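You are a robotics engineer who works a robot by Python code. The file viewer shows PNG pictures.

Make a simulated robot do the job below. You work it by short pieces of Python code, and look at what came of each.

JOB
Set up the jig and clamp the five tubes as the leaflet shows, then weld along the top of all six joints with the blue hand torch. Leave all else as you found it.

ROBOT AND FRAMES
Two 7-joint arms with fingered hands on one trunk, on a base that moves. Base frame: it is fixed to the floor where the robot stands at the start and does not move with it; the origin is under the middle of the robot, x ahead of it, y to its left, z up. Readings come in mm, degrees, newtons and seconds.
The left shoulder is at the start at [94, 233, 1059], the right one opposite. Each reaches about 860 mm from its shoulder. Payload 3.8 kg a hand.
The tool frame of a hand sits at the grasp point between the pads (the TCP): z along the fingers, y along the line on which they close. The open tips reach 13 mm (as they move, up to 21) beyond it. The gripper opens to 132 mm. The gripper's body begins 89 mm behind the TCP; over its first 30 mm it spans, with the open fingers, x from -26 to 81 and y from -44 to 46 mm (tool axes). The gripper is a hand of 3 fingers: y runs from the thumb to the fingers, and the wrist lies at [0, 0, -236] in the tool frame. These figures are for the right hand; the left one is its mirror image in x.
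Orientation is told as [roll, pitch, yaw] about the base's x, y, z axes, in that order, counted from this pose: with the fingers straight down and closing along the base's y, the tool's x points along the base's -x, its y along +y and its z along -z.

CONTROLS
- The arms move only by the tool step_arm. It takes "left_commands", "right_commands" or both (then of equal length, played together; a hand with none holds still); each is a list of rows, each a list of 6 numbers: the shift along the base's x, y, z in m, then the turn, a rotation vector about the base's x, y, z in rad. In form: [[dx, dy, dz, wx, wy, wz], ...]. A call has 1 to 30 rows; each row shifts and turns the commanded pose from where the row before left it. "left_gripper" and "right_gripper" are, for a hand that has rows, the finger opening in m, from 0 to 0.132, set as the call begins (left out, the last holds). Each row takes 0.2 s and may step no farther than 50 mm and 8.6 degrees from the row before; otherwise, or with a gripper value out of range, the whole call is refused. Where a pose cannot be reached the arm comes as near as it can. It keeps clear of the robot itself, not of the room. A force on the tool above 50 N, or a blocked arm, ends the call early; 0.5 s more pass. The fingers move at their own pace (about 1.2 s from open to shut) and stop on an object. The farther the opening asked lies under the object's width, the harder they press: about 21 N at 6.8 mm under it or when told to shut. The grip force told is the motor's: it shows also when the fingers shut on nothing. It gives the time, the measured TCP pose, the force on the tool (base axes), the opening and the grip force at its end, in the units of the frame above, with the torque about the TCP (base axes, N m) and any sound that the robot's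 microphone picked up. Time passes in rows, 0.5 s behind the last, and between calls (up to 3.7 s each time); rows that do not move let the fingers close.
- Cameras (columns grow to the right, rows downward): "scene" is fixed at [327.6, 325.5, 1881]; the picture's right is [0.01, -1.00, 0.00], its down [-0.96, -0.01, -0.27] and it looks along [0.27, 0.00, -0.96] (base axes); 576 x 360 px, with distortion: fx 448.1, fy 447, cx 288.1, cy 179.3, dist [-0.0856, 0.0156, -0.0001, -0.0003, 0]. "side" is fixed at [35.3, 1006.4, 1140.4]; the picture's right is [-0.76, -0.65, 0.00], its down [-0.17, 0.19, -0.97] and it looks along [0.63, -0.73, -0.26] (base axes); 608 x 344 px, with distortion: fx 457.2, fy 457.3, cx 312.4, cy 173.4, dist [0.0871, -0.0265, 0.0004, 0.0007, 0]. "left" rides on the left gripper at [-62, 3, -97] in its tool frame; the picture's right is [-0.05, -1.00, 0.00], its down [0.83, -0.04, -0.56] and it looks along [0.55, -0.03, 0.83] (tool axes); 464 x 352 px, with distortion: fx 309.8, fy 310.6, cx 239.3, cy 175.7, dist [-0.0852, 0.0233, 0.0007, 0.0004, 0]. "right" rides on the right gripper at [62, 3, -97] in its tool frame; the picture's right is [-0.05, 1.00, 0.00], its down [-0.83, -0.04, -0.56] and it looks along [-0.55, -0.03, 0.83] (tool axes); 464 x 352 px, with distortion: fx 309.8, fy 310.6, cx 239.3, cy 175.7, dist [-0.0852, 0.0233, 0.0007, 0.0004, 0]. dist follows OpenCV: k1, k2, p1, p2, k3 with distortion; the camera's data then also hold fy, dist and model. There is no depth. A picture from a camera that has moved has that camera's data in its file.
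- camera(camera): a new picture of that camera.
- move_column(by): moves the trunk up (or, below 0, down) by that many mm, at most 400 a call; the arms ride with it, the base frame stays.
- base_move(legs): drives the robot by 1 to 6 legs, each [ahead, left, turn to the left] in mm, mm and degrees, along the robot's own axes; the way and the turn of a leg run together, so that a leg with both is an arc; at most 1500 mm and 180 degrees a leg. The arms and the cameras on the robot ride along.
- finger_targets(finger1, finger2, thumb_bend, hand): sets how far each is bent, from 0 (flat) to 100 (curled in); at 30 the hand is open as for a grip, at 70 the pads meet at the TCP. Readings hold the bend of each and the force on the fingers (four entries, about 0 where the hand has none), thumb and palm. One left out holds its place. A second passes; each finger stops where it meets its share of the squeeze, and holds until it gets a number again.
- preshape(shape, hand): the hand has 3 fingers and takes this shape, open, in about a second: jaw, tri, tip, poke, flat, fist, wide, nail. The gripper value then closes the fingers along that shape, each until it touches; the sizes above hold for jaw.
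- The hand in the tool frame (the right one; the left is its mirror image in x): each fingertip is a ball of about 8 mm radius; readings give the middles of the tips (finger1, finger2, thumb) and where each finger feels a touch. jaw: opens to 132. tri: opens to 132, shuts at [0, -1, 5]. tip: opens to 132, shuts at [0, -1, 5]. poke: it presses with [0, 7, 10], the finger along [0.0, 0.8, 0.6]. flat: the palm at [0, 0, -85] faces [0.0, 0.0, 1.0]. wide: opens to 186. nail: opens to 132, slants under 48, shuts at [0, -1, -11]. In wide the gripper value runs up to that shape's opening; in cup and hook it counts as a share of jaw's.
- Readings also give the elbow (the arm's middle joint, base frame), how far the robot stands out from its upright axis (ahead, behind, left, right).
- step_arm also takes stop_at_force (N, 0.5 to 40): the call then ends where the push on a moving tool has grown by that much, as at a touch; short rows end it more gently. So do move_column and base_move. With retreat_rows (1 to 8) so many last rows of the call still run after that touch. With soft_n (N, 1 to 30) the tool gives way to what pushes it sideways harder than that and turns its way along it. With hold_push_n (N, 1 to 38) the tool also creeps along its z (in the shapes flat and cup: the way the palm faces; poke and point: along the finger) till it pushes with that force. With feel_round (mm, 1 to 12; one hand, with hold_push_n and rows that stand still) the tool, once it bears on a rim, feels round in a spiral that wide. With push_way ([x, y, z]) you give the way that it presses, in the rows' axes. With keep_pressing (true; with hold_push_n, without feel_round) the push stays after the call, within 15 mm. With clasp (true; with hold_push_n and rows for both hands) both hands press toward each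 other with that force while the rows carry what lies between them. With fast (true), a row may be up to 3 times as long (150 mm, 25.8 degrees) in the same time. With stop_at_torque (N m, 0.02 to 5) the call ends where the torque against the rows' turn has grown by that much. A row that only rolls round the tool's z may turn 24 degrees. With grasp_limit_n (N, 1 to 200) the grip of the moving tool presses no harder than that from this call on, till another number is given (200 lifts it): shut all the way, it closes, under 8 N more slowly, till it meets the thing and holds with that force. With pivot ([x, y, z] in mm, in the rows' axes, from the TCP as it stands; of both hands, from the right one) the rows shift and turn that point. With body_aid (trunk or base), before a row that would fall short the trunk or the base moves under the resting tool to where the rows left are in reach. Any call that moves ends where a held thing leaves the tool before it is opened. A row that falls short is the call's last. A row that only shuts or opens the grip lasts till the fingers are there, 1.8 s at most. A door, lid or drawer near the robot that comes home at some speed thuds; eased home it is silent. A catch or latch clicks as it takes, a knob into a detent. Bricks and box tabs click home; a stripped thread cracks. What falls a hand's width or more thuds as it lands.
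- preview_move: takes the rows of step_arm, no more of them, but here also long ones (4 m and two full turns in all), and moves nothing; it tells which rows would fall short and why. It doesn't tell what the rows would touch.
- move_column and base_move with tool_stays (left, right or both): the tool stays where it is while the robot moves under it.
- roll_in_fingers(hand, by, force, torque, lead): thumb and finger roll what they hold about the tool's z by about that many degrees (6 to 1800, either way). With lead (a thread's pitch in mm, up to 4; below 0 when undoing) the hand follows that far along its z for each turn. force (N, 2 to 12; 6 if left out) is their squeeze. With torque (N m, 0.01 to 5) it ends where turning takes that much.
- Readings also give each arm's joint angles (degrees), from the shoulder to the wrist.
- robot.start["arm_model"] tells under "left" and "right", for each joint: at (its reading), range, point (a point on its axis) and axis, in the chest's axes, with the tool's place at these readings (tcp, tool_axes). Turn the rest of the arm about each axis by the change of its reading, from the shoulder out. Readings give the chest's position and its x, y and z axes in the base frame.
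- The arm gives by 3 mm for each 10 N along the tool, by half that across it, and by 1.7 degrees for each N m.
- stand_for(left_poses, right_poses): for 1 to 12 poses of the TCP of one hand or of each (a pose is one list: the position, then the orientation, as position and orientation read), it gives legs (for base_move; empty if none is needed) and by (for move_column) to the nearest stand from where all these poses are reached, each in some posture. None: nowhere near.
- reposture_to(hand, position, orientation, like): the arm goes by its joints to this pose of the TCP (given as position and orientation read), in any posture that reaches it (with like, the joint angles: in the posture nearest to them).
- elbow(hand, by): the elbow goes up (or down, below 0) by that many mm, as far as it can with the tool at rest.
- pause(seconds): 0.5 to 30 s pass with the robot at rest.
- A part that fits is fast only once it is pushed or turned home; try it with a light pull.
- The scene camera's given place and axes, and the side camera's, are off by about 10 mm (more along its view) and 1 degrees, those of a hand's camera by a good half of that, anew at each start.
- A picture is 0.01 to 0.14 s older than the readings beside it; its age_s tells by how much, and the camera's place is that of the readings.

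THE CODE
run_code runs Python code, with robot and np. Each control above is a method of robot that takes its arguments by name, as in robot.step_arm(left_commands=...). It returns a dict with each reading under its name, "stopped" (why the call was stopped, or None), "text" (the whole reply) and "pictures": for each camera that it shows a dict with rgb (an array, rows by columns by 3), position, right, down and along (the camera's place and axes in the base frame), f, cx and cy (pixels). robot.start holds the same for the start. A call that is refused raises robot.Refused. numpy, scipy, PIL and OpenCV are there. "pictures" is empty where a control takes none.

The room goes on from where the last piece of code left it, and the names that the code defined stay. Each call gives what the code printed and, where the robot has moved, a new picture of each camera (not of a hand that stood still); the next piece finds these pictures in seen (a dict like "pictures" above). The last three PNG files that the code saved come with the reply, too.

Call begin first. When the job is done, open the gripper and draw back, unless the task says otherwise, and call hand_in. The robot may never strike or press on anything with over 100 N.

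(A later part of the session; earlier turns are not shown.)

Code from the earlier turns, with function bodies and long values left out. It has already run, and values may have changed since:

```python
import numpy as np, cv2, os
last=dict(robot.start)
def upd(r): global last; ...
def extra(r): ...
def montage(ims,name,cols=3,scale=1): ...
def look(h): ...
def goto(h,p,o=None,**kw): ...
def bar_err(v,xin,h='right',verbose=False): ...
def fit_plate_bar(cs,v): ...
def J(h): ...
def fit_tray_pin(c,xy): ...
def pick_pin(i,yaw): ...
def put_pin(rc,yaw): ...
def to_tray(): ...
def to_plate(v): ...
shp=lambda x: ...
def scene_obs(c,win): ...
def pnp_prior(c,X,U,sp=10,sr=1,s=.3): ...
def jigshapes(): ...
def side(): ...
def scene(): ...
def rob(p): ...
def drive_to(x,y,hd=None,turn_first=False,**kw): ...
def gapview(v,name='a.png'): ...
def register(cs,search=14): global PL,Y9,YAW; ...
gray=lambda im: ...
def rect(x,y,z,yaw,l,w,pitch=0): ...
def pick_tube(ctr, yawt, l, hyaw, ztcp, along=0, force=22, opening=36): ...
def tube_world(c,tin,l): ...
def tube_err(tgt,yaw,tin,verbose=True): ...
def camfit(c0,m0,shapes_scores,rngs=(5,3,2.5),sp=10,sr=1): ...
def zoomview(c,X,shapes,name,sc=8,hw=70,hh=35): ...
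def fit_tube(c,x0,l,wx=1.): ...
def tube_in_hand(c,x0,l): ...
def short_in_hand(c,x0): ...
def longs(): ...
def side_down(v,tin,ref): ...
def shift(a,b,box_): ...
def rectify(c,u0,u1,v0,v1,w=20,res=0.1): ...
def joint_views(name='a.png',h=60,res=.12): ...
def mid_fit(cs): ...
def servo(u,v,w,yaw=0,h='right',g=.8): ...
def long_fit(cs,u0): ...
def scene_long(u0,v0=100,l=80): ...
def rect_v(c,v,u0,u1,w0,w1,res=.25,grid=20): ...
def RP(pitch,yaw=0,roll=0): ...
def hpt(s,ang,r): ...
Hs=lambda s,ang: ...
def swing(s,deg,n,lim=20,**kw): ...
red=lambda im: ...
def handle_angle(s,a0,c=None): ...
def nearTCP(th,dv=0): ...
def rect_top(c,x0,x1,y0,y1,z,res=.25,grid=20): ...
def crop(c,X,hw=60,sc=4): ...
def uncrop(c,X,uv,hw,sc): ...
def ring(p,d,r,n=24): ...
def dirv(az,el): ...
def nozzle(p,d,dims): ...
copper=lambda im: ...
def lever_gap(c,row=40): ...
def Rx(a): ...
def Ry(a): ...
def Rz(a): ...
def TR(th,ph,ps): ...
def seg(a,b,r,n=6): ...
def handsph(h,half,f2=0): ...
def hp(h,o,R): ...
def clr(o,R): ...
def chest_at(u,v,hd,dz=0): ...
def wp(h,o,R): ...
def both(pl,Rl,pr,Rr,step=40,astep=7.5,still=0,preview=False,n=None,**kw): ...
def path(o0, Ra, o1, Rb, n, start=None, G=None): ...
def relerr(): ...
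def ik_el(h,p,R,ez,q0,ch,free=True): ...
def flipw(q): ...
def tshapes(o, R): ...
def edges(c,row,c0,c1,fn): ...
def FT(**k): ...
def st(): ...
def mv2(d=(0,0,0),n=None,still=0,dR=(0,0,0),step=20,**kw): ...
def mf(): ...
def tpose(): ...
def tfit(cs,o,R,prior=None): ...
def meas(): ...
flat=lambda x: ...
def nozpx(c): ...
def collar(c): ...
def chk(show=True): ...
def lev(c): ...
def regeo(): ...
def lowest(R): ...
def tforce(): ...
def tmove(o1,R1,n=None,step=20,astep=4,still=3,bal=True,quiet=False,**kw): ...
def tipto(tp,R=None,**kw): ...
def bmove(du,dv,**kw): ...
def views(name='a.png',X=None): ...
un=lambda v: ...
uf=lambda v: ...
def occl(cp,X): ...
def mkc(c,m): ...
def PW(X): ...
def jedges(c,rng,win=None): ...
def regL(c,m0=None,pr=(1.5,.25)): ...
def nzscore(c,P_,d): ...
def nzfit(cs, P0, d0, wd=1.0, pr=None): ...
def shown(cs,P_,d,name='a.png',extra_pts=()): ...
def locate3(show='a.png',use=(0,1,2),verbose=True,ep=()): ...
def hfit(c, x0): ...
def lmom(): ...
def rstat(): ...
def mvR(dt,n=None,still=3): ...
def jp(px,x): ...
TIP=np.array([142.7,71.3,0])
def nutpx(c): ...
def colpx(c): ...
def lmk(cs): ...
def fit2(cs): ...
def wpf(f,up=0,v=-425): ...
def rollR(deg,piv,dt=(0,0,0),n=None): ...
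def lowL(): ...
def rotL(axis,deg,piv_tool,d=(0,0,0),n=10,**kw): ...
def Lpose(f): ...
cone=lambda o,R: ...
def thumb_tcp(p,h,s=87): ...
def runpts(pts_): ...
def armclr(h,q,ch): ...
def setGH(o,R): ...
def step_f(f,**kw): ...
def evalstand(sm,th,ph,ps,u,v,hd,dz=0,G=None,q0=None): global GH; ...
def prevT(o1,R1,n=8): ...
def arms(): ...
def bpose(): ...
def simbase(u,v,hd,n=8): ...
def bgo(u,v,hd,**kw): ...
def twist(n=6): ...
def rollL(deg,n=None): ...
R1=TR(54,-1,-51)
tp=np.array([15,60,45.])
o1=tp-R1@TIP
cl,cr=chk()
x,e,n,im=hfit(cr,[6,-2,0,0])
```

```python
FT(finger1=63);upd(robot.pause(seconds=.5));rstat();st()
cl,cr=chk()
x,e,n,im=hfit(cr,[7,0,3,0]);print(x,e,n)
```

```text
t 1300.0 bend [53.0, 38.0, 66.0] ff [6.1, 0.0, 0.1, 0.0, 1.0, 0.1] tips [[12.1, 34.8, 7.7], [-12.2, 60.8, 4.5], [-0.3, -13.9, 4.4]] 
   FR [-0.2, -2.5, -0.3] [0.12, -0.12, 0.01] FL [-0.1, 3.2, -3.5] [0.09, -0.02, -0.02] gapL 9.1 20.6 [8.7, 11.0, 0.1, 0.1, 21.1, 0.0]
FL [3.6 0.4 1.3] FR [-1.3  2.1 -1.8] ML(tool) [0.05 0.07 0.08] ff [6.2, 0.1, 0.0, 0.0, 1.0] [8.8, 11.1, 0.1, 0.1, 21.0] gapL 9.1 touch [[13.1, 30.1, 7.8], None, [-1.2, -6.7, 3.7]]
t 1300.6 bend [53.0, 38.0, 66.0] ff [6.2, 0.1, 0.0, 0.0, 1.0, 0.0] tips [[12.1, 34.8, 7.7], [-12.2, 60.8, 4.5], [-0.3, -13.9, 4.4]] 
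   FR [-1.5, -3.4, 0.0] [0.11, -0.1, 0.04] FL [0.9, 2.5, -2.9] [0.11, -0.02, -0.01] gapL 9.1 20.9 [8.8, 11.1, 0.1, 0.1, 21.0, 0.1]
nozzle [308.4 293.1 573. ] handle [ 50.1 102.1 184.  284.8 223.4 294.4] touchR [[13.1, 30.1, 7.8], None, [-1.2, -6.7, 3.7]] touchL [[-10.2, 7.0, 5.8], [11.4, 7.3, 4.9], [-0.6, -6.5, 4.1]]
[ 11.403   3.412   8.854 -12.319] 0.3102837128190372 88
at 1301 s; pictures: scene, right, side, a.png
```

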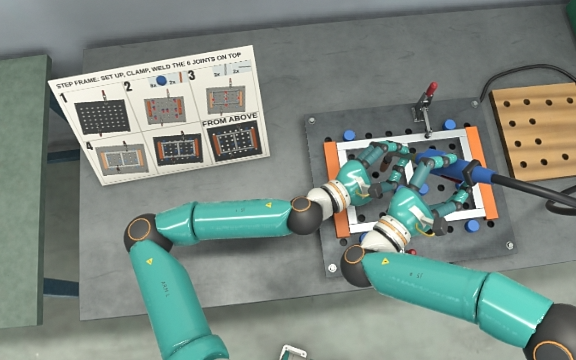

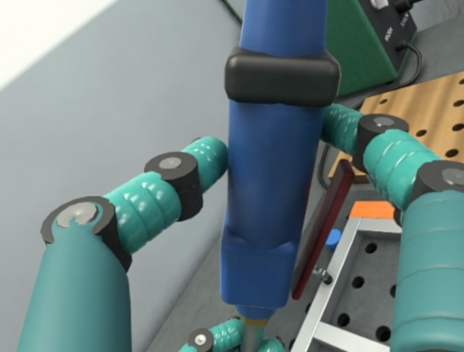

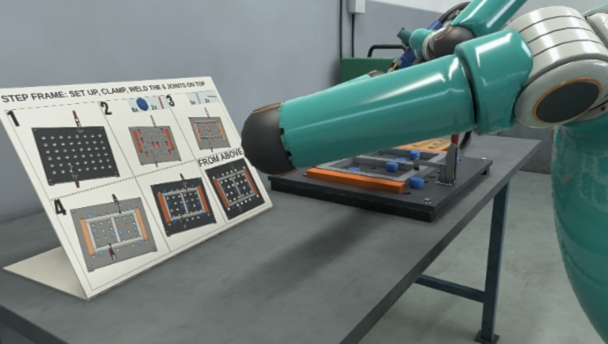

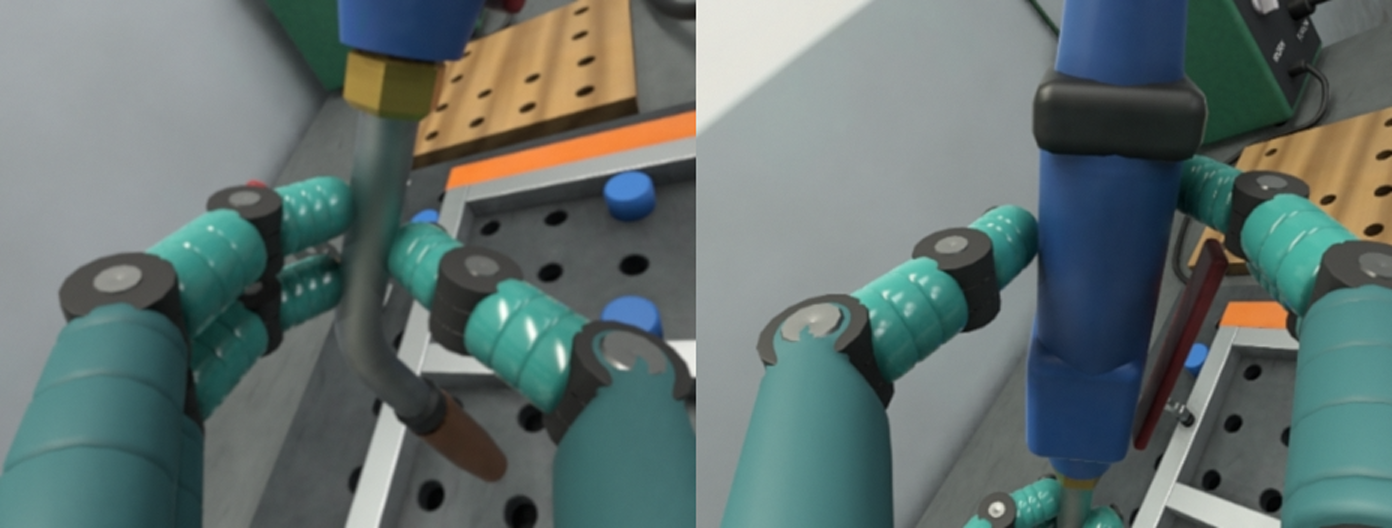

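```python
import linecache,re
keys=[k for k in linecache.cache if not k.endswith('.py')]
print(len(keys),keys[:3],keys[-3:])
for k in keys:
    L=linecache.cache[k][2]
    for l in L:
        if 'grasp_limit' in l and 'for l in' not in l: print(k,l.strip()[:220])
print(last['text'])
```

```text
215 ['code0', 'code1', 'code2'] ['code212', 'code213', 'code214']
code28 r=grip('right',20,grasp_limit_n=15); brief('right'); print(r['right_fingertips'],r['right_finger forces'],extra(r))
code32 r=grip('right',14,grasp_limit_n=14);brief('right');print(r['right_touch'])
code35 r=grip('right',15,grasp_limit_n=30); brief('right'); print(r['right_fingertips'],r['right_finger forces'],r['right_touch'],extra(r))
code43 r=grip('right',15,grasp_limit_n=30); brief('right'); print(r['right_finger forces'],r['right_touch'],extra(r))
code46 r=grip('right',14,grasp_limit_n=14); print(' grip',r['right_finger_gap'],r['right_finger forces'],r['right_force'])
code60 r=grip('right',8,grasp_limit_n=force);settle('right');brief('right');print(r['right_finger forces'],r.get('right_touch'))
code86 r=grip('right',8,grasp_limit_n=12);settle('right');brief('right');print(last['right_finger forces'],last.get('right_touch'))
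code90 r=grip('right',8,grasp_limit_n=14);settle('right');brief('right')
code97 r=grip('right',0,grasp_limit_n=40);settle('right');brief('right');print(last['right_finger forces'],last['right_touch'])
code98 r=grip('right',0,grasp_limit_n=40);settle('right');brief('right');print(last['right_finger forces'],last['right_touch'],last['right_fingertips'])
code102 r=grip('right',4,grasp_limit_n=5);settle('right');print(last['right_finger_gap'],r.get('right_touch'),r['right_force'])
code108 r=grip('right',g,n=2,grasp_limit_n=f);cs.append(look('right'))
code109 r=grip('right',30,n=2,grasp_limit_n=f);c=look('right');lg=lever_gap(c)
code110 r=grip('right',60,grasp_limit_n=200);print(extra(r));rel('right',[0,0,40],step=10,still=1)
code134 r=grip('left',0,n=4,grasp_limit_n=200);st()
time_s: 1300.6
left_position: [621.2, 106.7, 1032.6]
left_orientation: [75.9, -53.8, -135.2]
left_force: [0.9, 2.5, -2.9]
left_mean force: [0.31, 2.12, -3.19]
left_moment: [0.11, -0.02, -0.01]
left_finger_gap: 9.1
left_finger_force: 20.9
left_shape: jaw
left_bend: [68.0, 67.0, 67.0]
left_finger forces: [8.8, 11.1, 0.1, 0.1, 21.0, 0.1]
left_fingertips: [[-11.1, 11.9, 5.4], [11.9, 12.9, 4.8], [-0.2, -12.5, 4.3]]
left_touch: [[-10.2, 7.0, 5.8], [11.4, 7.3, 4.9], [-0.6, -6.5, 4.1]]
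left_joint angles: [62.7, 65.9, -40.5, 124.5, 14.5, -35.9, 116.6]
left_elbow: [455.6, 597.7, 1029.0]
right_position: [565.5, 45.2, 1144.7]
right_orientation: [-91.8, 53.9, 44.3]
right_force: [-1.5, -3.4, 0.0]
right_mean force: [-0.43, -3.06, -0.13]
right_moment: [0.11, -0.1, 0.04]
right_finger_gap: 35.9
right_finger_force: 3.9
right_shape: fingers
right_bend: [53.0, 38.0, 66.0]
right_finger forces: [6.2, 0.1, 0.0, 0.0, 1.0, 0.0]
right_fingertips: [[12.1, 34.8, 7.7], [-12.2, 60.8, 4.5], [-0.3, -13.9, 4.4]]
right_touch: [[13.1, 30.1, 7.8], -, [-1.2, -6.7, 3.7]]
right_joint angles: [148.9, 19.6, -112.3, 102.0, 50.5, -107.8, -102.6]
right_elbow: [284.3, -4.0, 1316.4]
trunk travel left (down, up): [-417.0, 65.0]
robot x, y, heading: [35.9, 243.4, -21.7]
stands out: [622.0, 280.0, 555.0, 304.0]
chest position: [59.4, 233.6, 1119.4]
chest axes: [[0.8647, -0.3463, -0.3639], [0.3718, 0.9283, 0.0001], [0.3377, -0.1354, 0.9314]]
at 1301 s; pictures: none, as the robot has not moved
```

```python
def simarc(P,dh,n=6):
    b0=bpose();o,R=tpose();res=[];P=np.array([*P,0.])
    for k in range(1,n+1):
        Q=Rz(dh*k/n);b=Q@(np.array([b0[0],b0[1],0])-P)+P;ch=chest_at(b[0],b[1],b0[2]+dh*k/n);o2=Q@(o-P)+P
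        res.append([*clr(o2,Q@R),*[armclr(h,last[h+'_joint angles'],ch)[0] for h in('left','right')]])
    print('min clr L,R,torch,armL,armR',np.min(res,0).round(0),'base end',b.round(0),'tip end',(o2+Q@R@TIP).round(1));return np.min(res)
def barc(P,dh,**kw):
    b0=bpose();p=Rz(-b0[2])@np.array([P[0]-b0[0],P[1]-b0[1],0]);a=np.radians(dh)
    r=upd(robot.base_move(legs=[[float(p[1]*a),float(-p[0]*a),float(dh)]],**kw));s=r['stopped'];e=extra(r)
    upd(robot.pause(seconds=.6));o_,R_=tpose()
    print('base',bpose().round(1),s,e,'tip',(o_+R_@TIP).round(1),'mf',mf(),last['right_fingertips'],last['right_bend']);rstat();return r
for dh in(12,24,36,48): simarc((20,80),dh)
barc((20,80),12);cl,cr=chk()
```

```text
min clr L,R,torch,armL,armR [ 80.  98.  99. 108.  89.] base end [-582.  144.    0.] tip end [19.1 58.6 45.1]
min clr L,R,torch,armL,armR [ 78.  92. 100.  77.  82.] base end [-582.   18.    0.] tip end [23.6 58.9 45.1]
min clr L,R,torch,armL,armR [ 57.  90. 101.  47.  82.] base end [-556. -106.    0.] tip end [27.9 60.1 45.1]
min clr L,R,torch,armL,armR [ 31.  89. 101.  22.  82.] base end [-505. -222.    0.] tip end [31.8 62.2 45.1]
base [-583.8  143.5  -17. ] None  tip [19.3 59.4 44.6] mf (array([ 0.15,  2.48, -3.38]), array([-0.44, -2.96, -0.24])) [[12.1, 34.8, 7.7], [-12.2, 60.8, 4.5], [-0.3, -13.9, 4.4]] [53.0, 38.0, 66.0]
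FL [4.  0.2 1.2] FR [-1.4  2.4 -1.2] ML(tool) [0.1  0.03 0.08] ff [6.1, 0.0, 0.0, 0.0, 1.3] [8.7, 11.6, 0.0, 0.0, 21.9] gapL 9.5 touch [[12.0, 30.5, 7.4], None, [-1.0, -6.3, 4.0]]
nozzle [310.7 295.4 828. ] handle [ 50.3 102.3 209.7 287.5 223.6 298.2] touchR [[12.0, 30.5, 7.4], None, [-1.0, -6.3, 4.0]] touchL [[-11.6, 6.4, 5.4], [11.4, 7.3, 4.7], [-0.3, -6.5, 4.3]]
at 1303 s; pictures: scene, right, left, side, a.png
```

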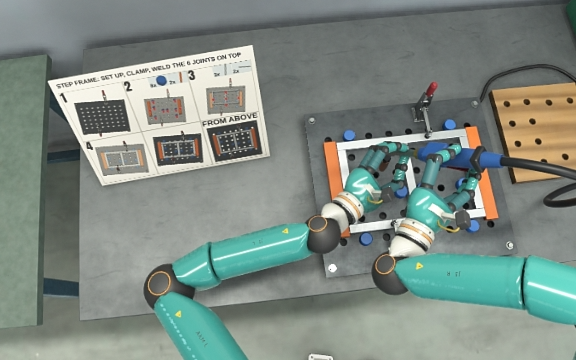

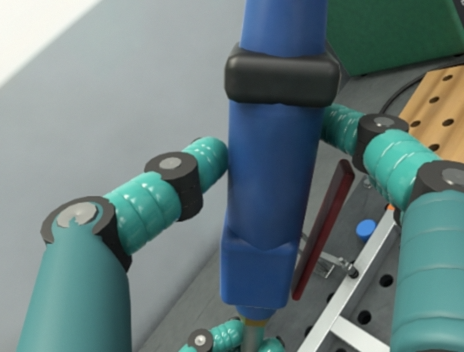

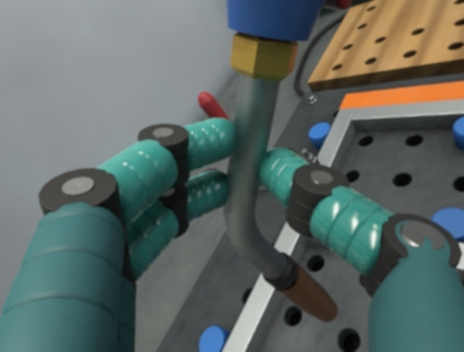

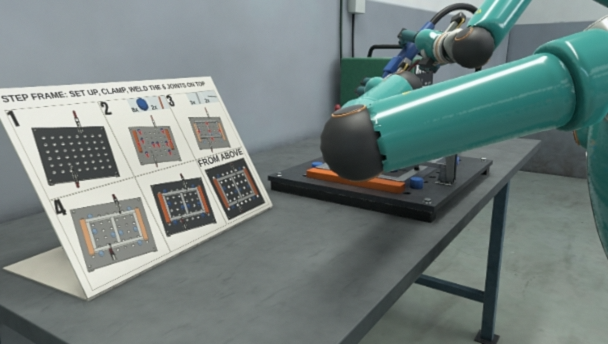

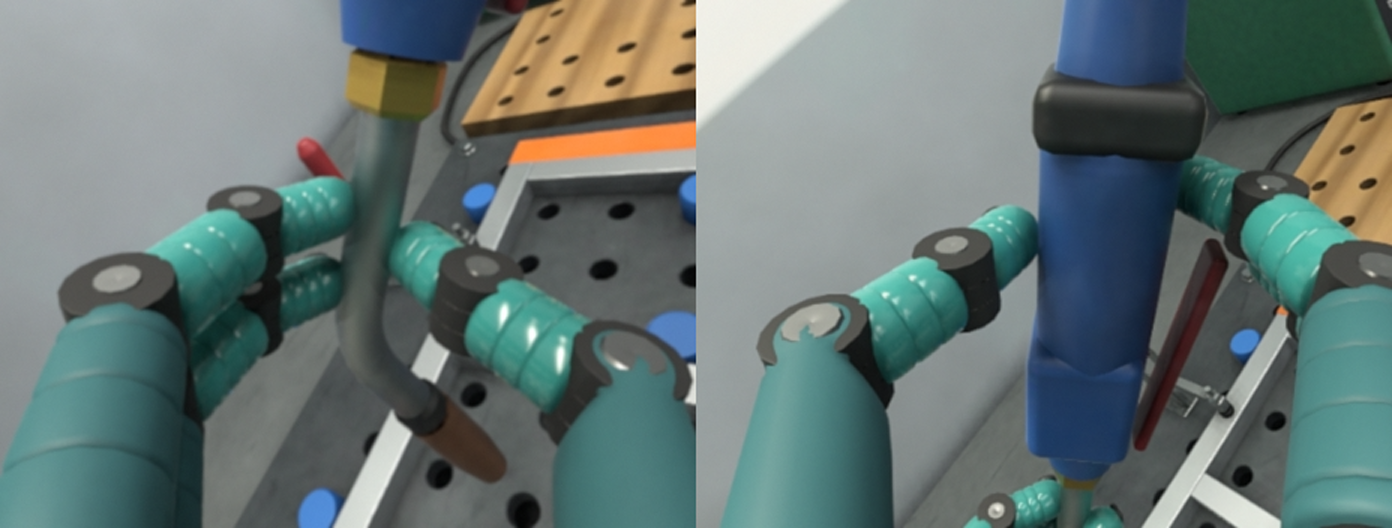

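```python
simarc((20,80),12)
barc((20,80),12);cl,cr=chk(False)
if abs(collar(cr)[0]-50.3)<4:
    simarc((20,80),12);barc((20,80),12)
cl,cr=chk()
```

```text
min clr L,R,torch,armL,armR [ 78.  92. 104.  77.  83.] base end [-584.   17.    0.] tip end [23.6 59.8 44.6]
base [-583.4   17.1   -4.6] None  tip [24.  60.6 44.7] mf (array([ 0.85,  2.05, -3.08]), array([-0.51, -1.97,  0.05])) [[12.1, 34.8, 7.7], [-12.2, 60.8, 4.5], [-0.3, -13.9, 4.4]] [53.0, 38.0, 66.0]
FL [ 3.8  0.  -0.1] FR [-1.2  1.6 -0.2] ML(tool) [0.08 0.07 0.12] ff [5.9, 0.0, 0.1, 0.1, 1.4] [8.7, 11.5, 0.0, 0.0, 21.7] gapL 9.5 touch [[11.5, 29.1, 6.9], None, [-1.5, -5.8, 3.6]]
nozzle [299.6 292.8 169. ] handle [ 50.9 102.8 201.1 285.3 223.1 295.5] touchR [[11.5, 29.1, 6.9], None, [-1.5, -5.8, 3.6]] touchL [[-10.8, 5.9, 4.8], [12.2, 8.1, 5.7], [-0.5, -7.6, 4.2]]
min clr L,R,torch,armL,armR [ 57.  89. 108.  47.  83.] base end [-557. -107.    0.] tip end [28.  61.8 44.7]
base [-561.1 -109.     7.6] None  tip [26.4 66.  44.5] mf (array([ 0.32,  1.85, -3.32]), array([-0.76, -2.3 ,  0.05])) [[12.1, 34.8, 7.7], [-12.2, 60.8, 4.5], [-0.3, -13.9, 4.4]] [53.0, 38.0, 66.0]
FL [ 3.8  0.5 -0. ] FR [-1.5  1.9  0.4] ML(tool) [0.08 0.02 0.11] ff [5.7, 0.0, 0.1, 0.0, 1.6] [7.8, 12.0, 0.0, 0.0, 21.6] gapL 9.5 touch [[12.5, 29.4, 7.3], None, [-1.0, -5.8, 4.3]]
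nozzle [305.4 296.2 612. ] handle [ 50.9 102.9 222.  291.3 222.7 299.2] touchR [[12.5, 29.4, 7.3], None, [-1.0, -5.8, 4.3]] touchL [[-10.8, 6.3, 4.8], [12.4, 7.0, 4.9], [-0.7, -6.8, 3.9]]
at 1309 s; pictures: scene, right, left, side, a.png
```

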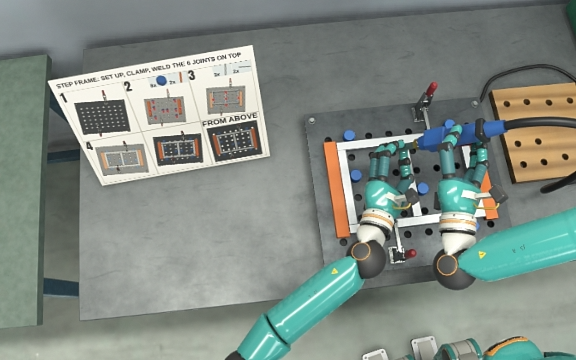

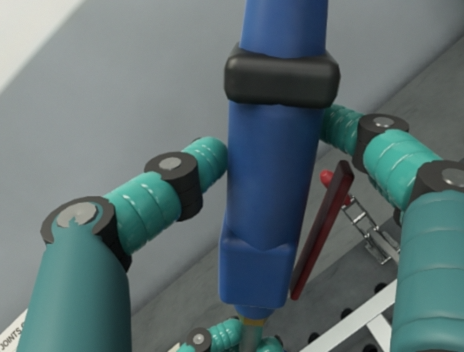

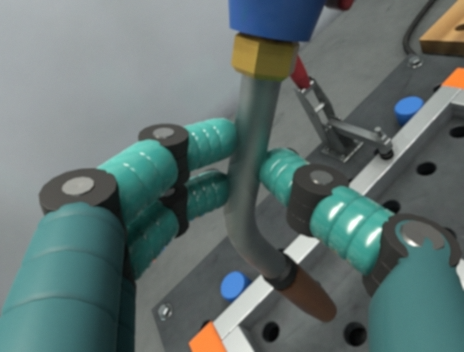

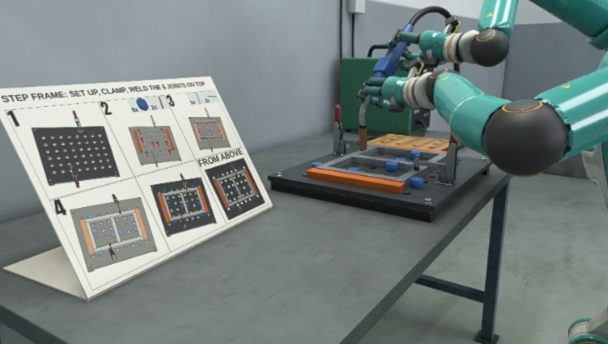

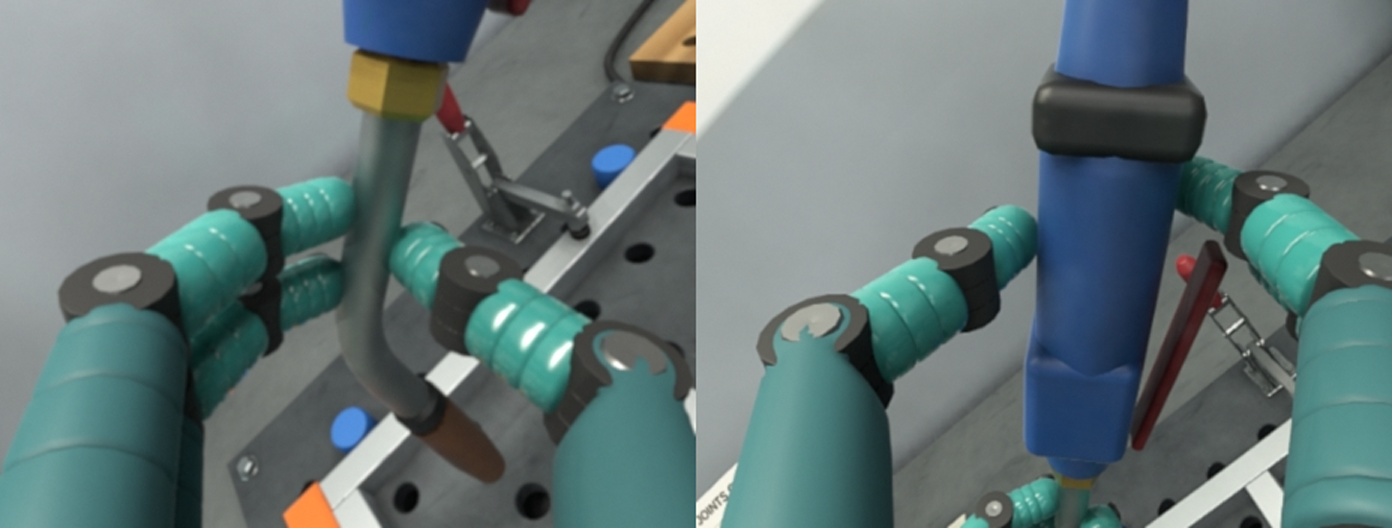

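```python
def hpos(c):
    # handle centre in right tool frame from blue edges at two rows + collar rows
    return collar(c)
mvR([0,-3,4],n=4);cr=look('right');print(collar(cr),last['right_fingertips'],last['right_bend'],mf())
cl,cr=chk()
```

```text
FL [ 3.4 -0.1 -0.3] FR [-1.   2.2  0. ] ML(tool) [0.02 0.04 0.05] ff [6.1, 0.0, 0.0, 0.0, 1.2] [8.5, 11.6, 0.0, 0.0, 21.1] gapL 9.6 touch [[12.1, 29.2, 6.7], None, [-1.2, -6.3, 3.6]]
[ 51.2 103.  198.5 283.8 229.  273.7] [[12.1, 34.8, 7.7], [-12.2, 60.8, 4.5], [-0.3, -13.9, 4.4]] [53.0, 38.0, 66.0] (array([ 0.62,  2.09, -2.68]), array([-0.34, -2.38, -0.49]))
nozzle [306.5 293.4 288. ] handle [ 51.3 103.1 206.7 283.3 228.9 275.1] touchR [[12.1, 29.2, 6.7], None, [-1.2, -6.3, 3.6]] touchL [[-11.4, 6.1, 4.8], [12.4, 6.9, 4.8], [0.2, -7.4, 4.1]]
at 1310 s; pictures: scene, right, side, a.png
```

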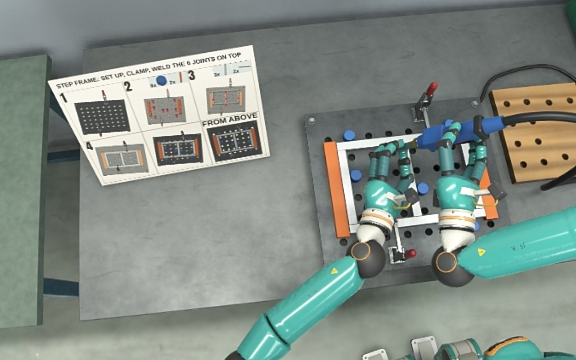

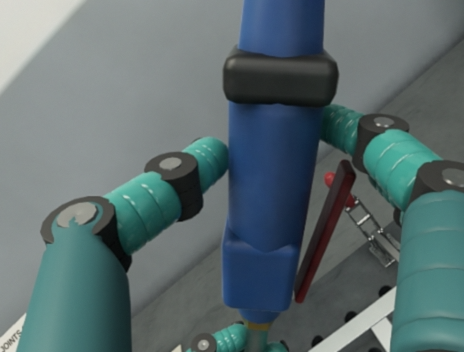

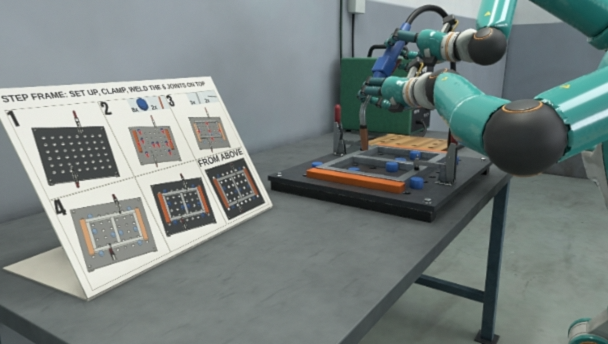

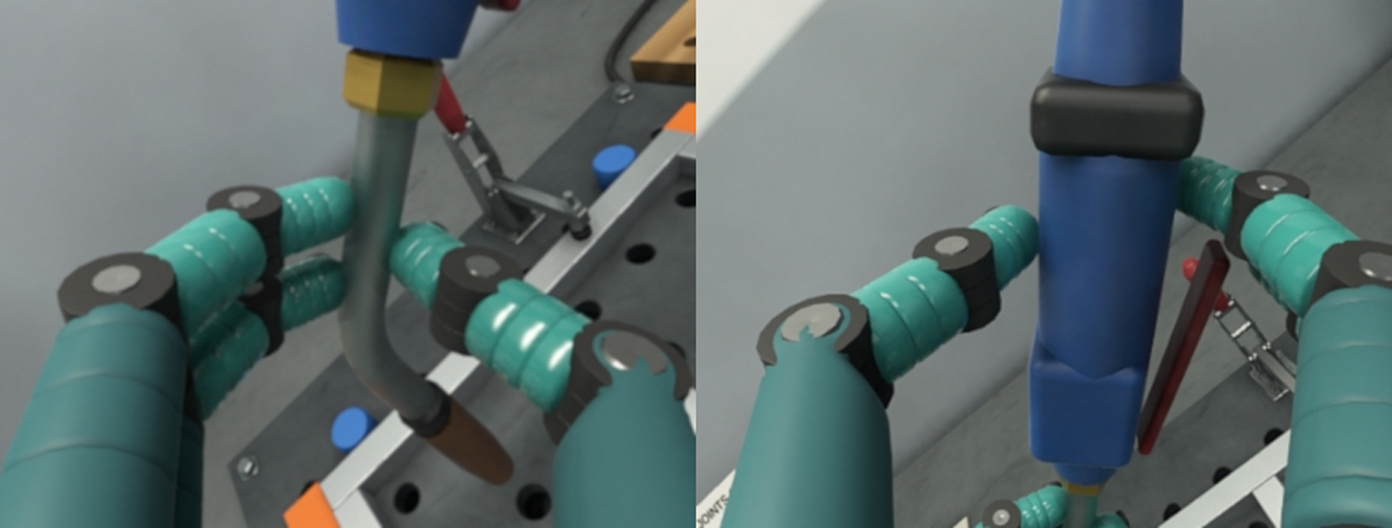

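```python
for dx in (4,-6):
    mvR([dx,0,0],n=4);cr=look('right');print(collar(cr),last['right_fingertips'],last['right_bend'])
    if last['right_finger forces'][4]<.3: break
cl,cr=chk()
```

```text
FL [ 0.9  0.9 -0.3] FR [4.6 4.1 0.6] ML(tool) [0.03 0.04 0.07] ff [5.8, 0.0, 0.0, 0.0, 1.4] [8.3, 11.5, 0.0, 0.0, 21.2] gapL 9.6 touch [[12.1, 29.5, 6.6], None, [-0.5, -5.7, 4.8]]
[ 59.5 110.3 221.9 280.1 220.2 274.9] [[12.1, 34.8, 7.7], [-12.2, 60.8, 4.5], [-0.3, -13.9, 4.4]] [53.0, 38.0, 66.0]
FL [5.7 0.1 0.2] FR [-0.2  4.2  0.3] ML(tool) [0.07 0.06 0.08] ff [5.9, 0.0, 0.1, 0.0, 1.2] [8.3, 11.7, 0.0, 0.1, 21.2] gapL 9.6 touch [[12.4, 28.8, 7.2], None, [-0.8, -6.2, 4.0]]
[ 56.7 107.7 216.1 285.2 216.6 274.6] [[12.1, 34.8, 7.7], [-12.2, 60.8, 4.5], [-0.3, -13.9, 4.4]] [53.0, 38.0, 66.0]
nozzle [309.9 297.7 342. ] handle [ 56.6 107.7 202.  289.3 266.7 273.9] touchR [[12.4, 28.8, 7.2], None, [-0.8, -6.2, 4.0]] touchL [[-11.5, 6.4, 4.3], [12.2, 6.7, 5.3], [-0.2, -6.8, 3.5]]
at 1313 s; pictures: scene, side, a.png
```

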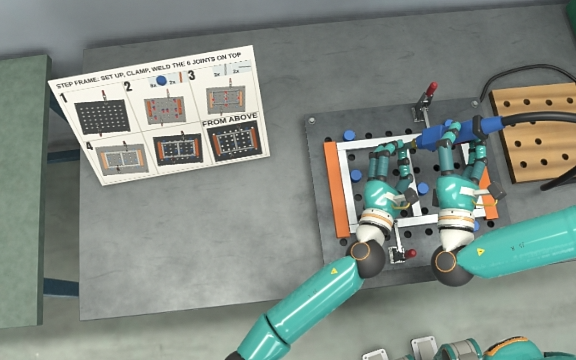

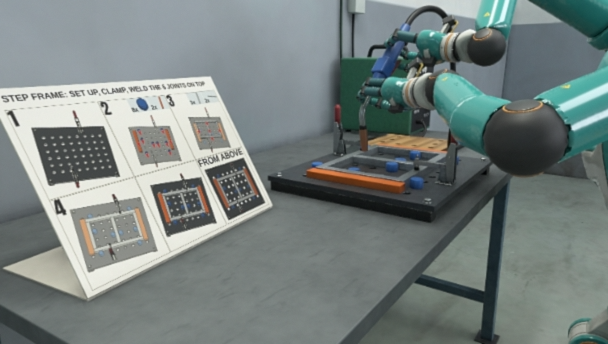

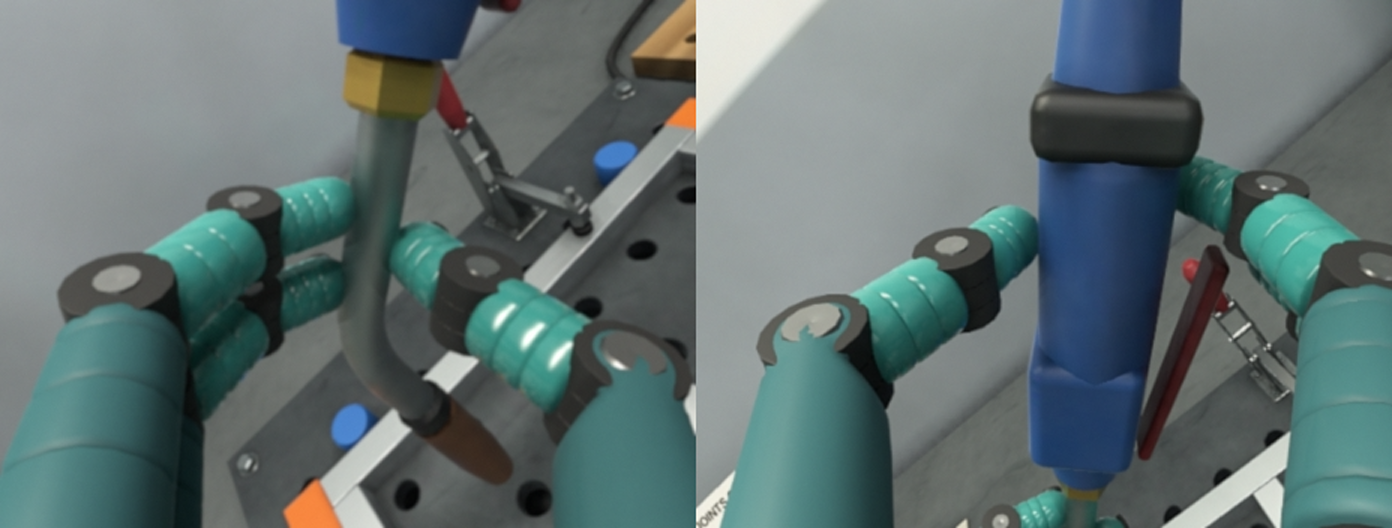

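```python
ims=[]
for dx in (6,-7,7,-7):
    mvR([dx,0,1],n=5);cr=look('right');print(collar(cr)[:2],last['right_fingertips'],last['right_bend']);ims.append(cr['rgb'][20:330,150:400])
    if last['right_finger forces'][4]<.3 or last['right_bend'][0]!=53: break
cl,cr=chk();montage(ims,'b.png',4,1.5)
```

```text
FL [2.2 0.2 0.1] FR [4.1 4.  0.4] ML(tool) [0.07 0.03 0.05] ff [5.8, 0.1, 0.1, 0.0, 1.3] [8.4, 11.4, 0.0, 0.0, 21.1] gapL 9.6 touch [[12.2, 29.0, 6.8], None, [-0.7, -5.8, 4.1]]
[ 60.2 110.7] [[12.1, 34.8, 7.7], [-12.2, 60.8, 4.5], [-0.3, -13.9, 4.4]] [53.0, 38.0, 66.0]
FL [ 6.5 -0.2 -0.1] FR [-1.1  4.8  0.2] ML(tool) [0.1  0.06 0.07] ff [5.9, 0.0, 0.0, 0.1, 1.2] [8.4, 11.5, 0.0, 0.1, 21.1] gapL 9.6 touch [[11.9, 28.9, 6.9], None, [-0.4, -5.4, 4.2]]
[ 55.4 106.6] [[12.1, 34.8, 7.7], [-12.2, 60.8, 4.5], [-0.3, -13.9, 4.4]] [53.0, 38.0, 66.0]
FL [ 2.4  0.5 -0.6] FR [3.5 4.4 0.4] ML(tool) [0.02 0.06 0.02] ff [5.9, 0.1, 0.1, 0.0, 1.3] [8.2, 11.0, 0.1, 0.0, 20.5] gapL 9.4 touch [[12.0, 29.5, 7.5], None, [-0.6, -6.1, 3.3]]
[ 58.9 109.7] [[12.1, 34.8, 7.7], [-12.2, 60.8, 4.5], [-0.3, -13.9, 4.4]] [53.0, 38.0, 66.0]
FL [ 6.2 -0.2 -0.1] FR [-0.6  4.7  0. ] ML(tool) [0.09 0.06 0.03] ff [6.1, 0.0, 0.1, 0.0, 1.4] [8.4, 11.1, 0.1, 0.1, 20.2] gapL 9.4 touch [[11.6, 29.1, 7.8], None, [-1.3, -5.9, 4.0]]
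[ 54.8 105.8] [[12.1, 34.8, 7.7], [-12.2, 60.8, 4.5], [-0.3, -13.9, 4.4]] [53.0, 38.0, 66.0]
nozzle [303.2 296.8  52. ] handle [ 54.8 105.9 186.2 279.3 221.  274.1] touchR [[11.6, 29.1, 7.8], None, [-1.3, -5.9, 4.0]] touchL [[-10.9, 5.3, 5.5], [12.7, 6.4, 5.2], [0.0, -7.1, 5.7]]
at 1320 s; pictures: scene, right, side, a.png, b.png
```

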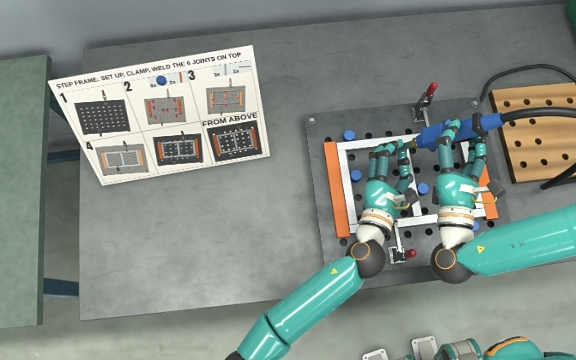

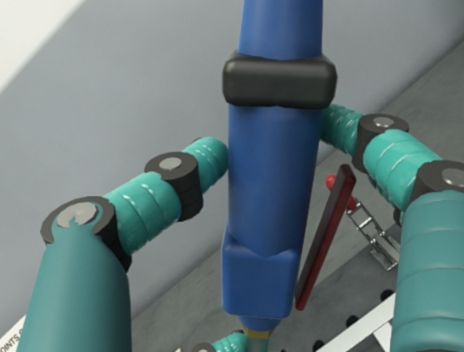

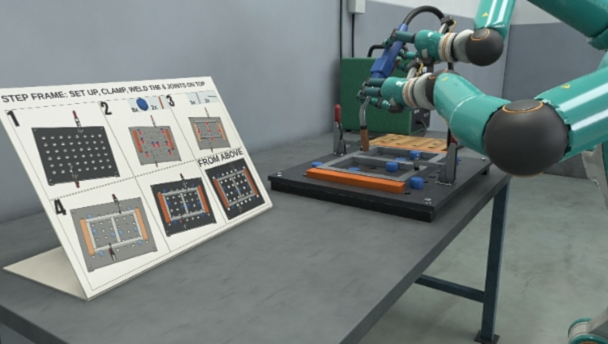

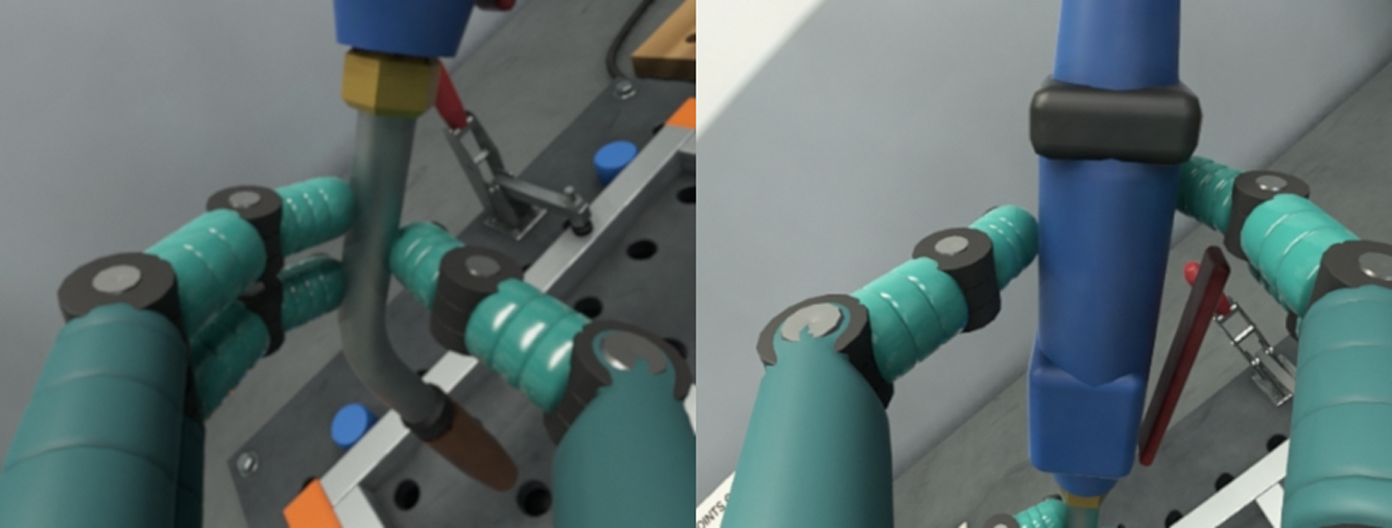

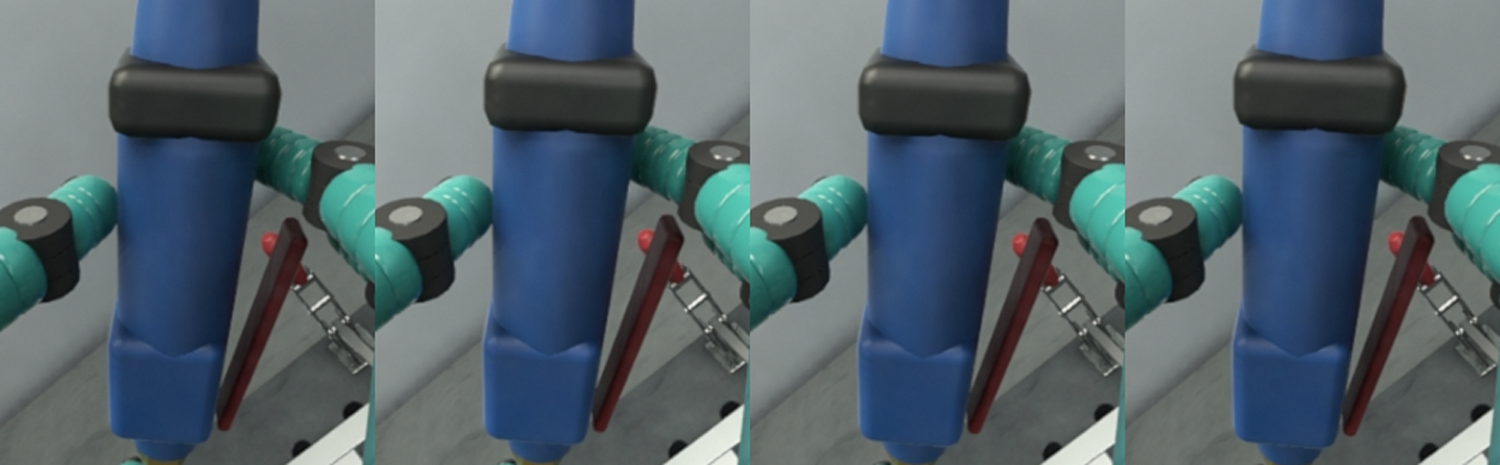

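```python
mvR([2,-7,0],n=5);regeo()
o,R=tpose();print(o,clr(o,R))
R1=R@Rx(-6);o1=o+[12,0,15];print(clr(o1,R1));prevT(o1,R1)
R2=R@Rx(-12);o2=o+[24,0,30];print(clr(o2,R2));prevT(o2,R2)
tmove(o1,R1,step=5,astep=1,bal=False);arms();rstat();print(last['right_fingertips'])
cl,cr=chk()
```

```text
FL [ 5.  -1.   0.1] FR [0.8 5.3 0.2] ML(tool) [ 0.07  0.03 -0.02] ff [6.3, 0.2, 0.0, 0.0, 0.7] [10.0, 10.4, 0.0, 0.0, 20.5] gapL 9.3 touch [[12.2, 28.8, 7.6], None, [0.7, -4.7, 3.3]]
[-105.278   -8.833  -11.849]
[ 17.875  40.032 201.881] [ 59.  93. 110.]
[ 53.  95. 121.]
every row is in reach
left fingertips at the last pose, as now bent (base frame): [[653.0, 112.0, 1064.0], [655.0, 126.0, 1045.0], [646.0, 100.0, 1040.0]]
right fingertips at the last pose, as now bent (base frame): [[652.0, -1.0, 1155.0], [652.0, -7.0, 1120.0], [648.0, 46.0, 1174.0]]
[ 40. 100. 117.]
every row is in reach
left fingertips at the last pose, as now bent (base frame): [[663.0, 114.0, 1079.0], [665.0, 128.0, 1059.0], [659.0, 101.0, 1054.0]]
right fingertips at the last pose, as now bent (base frame): [[667.0, 3.0, 1171.0], [669.0, -5.0, 1137.0], [658.0, 49.0, 1189.0]]
o [ 28.7  39.9 216.5] tip [45.1 63.7 59.6] rel [-0.5  3.5  1.5] FL [ 5.2 -0.8 -0.3] FR [0.7 5.7 0.7] sum [ 0.2 -0.5 -7.6] None  [6.3, 0.0, 0.0, 0.0, 0.8] [9.6, 10.7, 0.1, 0.0, 20.3]
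   qL [62.2, 61.1, -38.2, 124.2, 8.5, -42.0, 117.5] qR [149.8, 22.0, -114.6, 102.3, 44.3, -103.4, -103.7] armclr [45, 99] elbows [-352.  393.  152.] [-215. -214.  464.] clr [ 53.  95. 121.]
FL [ 5.2 -0.8 -0.3] FR [0.7 5.7 0.7] ML(tool) [ 0.05  0.02 -0.02] ff [6.3, 0.0, 0.0, 0.0, 0.8] [9.6, 10.7, 0.1, 0.0, 20.3] gapL 9.2 touch [[12.6, 29.7, 7.2], None, [-0.1, -4.9, 3.0]]
[[12.1, 34.8, 7.7], [-12.2, 60.8, 4.5], [-0.7, -13.9, 3.2]]
nozzle [308.5 295.3 150. ] handle [ 59.1 109.8 180.3 275.  192.5 276.9] touchR [[12.6, 29.7, 7.2], None, [-0.1, -4.9, 3.0]] touchL [[-11.2, 7.7, 6.8], [12.5, 6.6, 5.4], [-0.5, -6.4, 4.8]]
at 1324 s; pictures: scene, right, left, side, a.png
```

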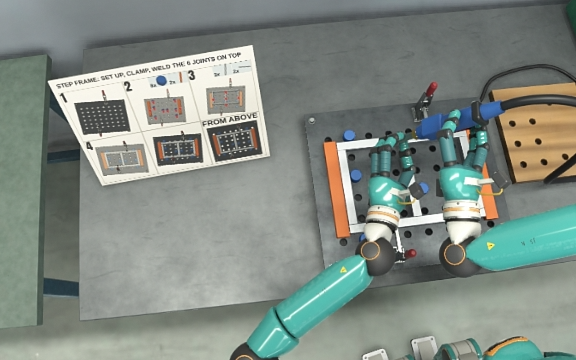

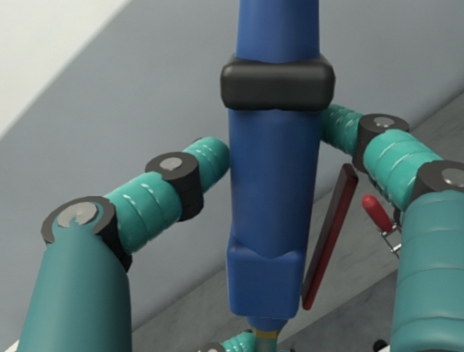

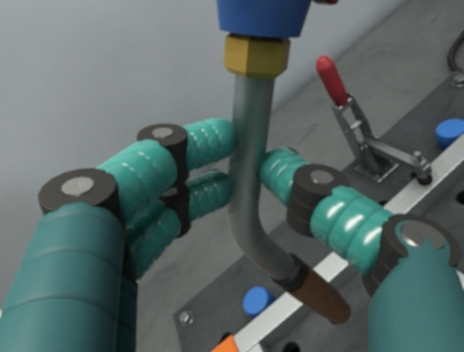

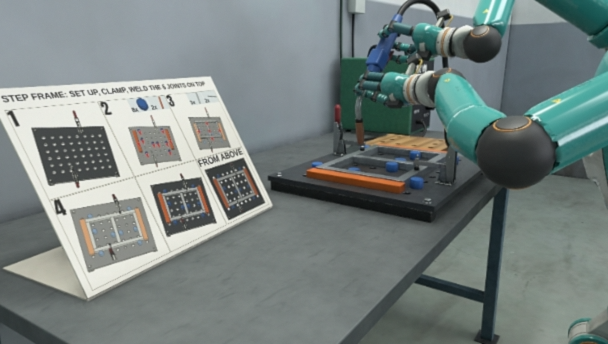

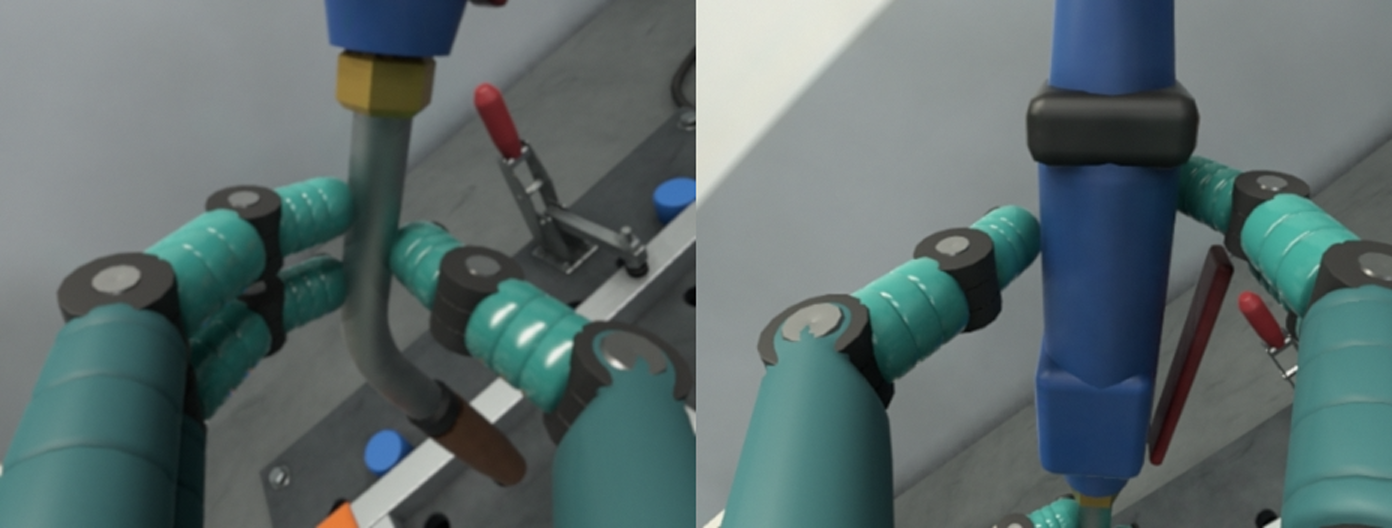

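```python
tmove(o2,R2,step=5,astep=1,bal=False);arms();rstat();print(last['right_fingertips'])
cl,cr=chk()
```

```text
o [ 42.4  40.1 231.1] tip [66.5 63.3 75.1] rel [-0.5  2.6  2.9] FL [ 6.1 -1.2 -0.1] FR [-0.1  5.9  1.6] sum [-0.3 -0.4 -7.8] None  [6.2, 0.0, 0.1, 0.0, 0.7] [9.6, 10.7, 0.0, 0.1, 20.2]
   qL [62.2, 55.7, -36.7, 122.9, 1.8, -46.9, 117.8] qR [150.8, 24.4, -117.3, 104.4, 37.9, -99.9, -103.2] armclr [42, 109] elbows [-341.  372.  132.] [-217. -230.  475.] clr [ 39.  99. 116.]
FL [ 6.1 -1.2 -0.1] FR [-0.1  5.9  1.6] ML(tool) [ 0.03  0.06 -0.01] ff [6.2, 0.0, 0.1, 0.0, 0.7] [9.6, 10.7, 0.0, 0.1, 20.2] gapL 9.1 touch [[11.7, 29.6, 6.8], None, [0.2, -5.2, 2.9]]
[[12.1, 34.8, 7.7], [-12.2, 60.8, 4.5], [-0.4, -12.1, 2.5]]
nozzle [306.3 292.8 125. ] handle [ 59.6 110.6 208.9 265.8 186.3 275.5] touchR [[11.7, 29.6, 6.8], None, [0.2, -5.2, 2.9]] touchL [[-10.7, 6.3, 5.9], [12.2, 5.9, 5.3], [0.2, -7.1, 4.7]]
at 1326 s; pictures: scene, right, left, side, a.png
```

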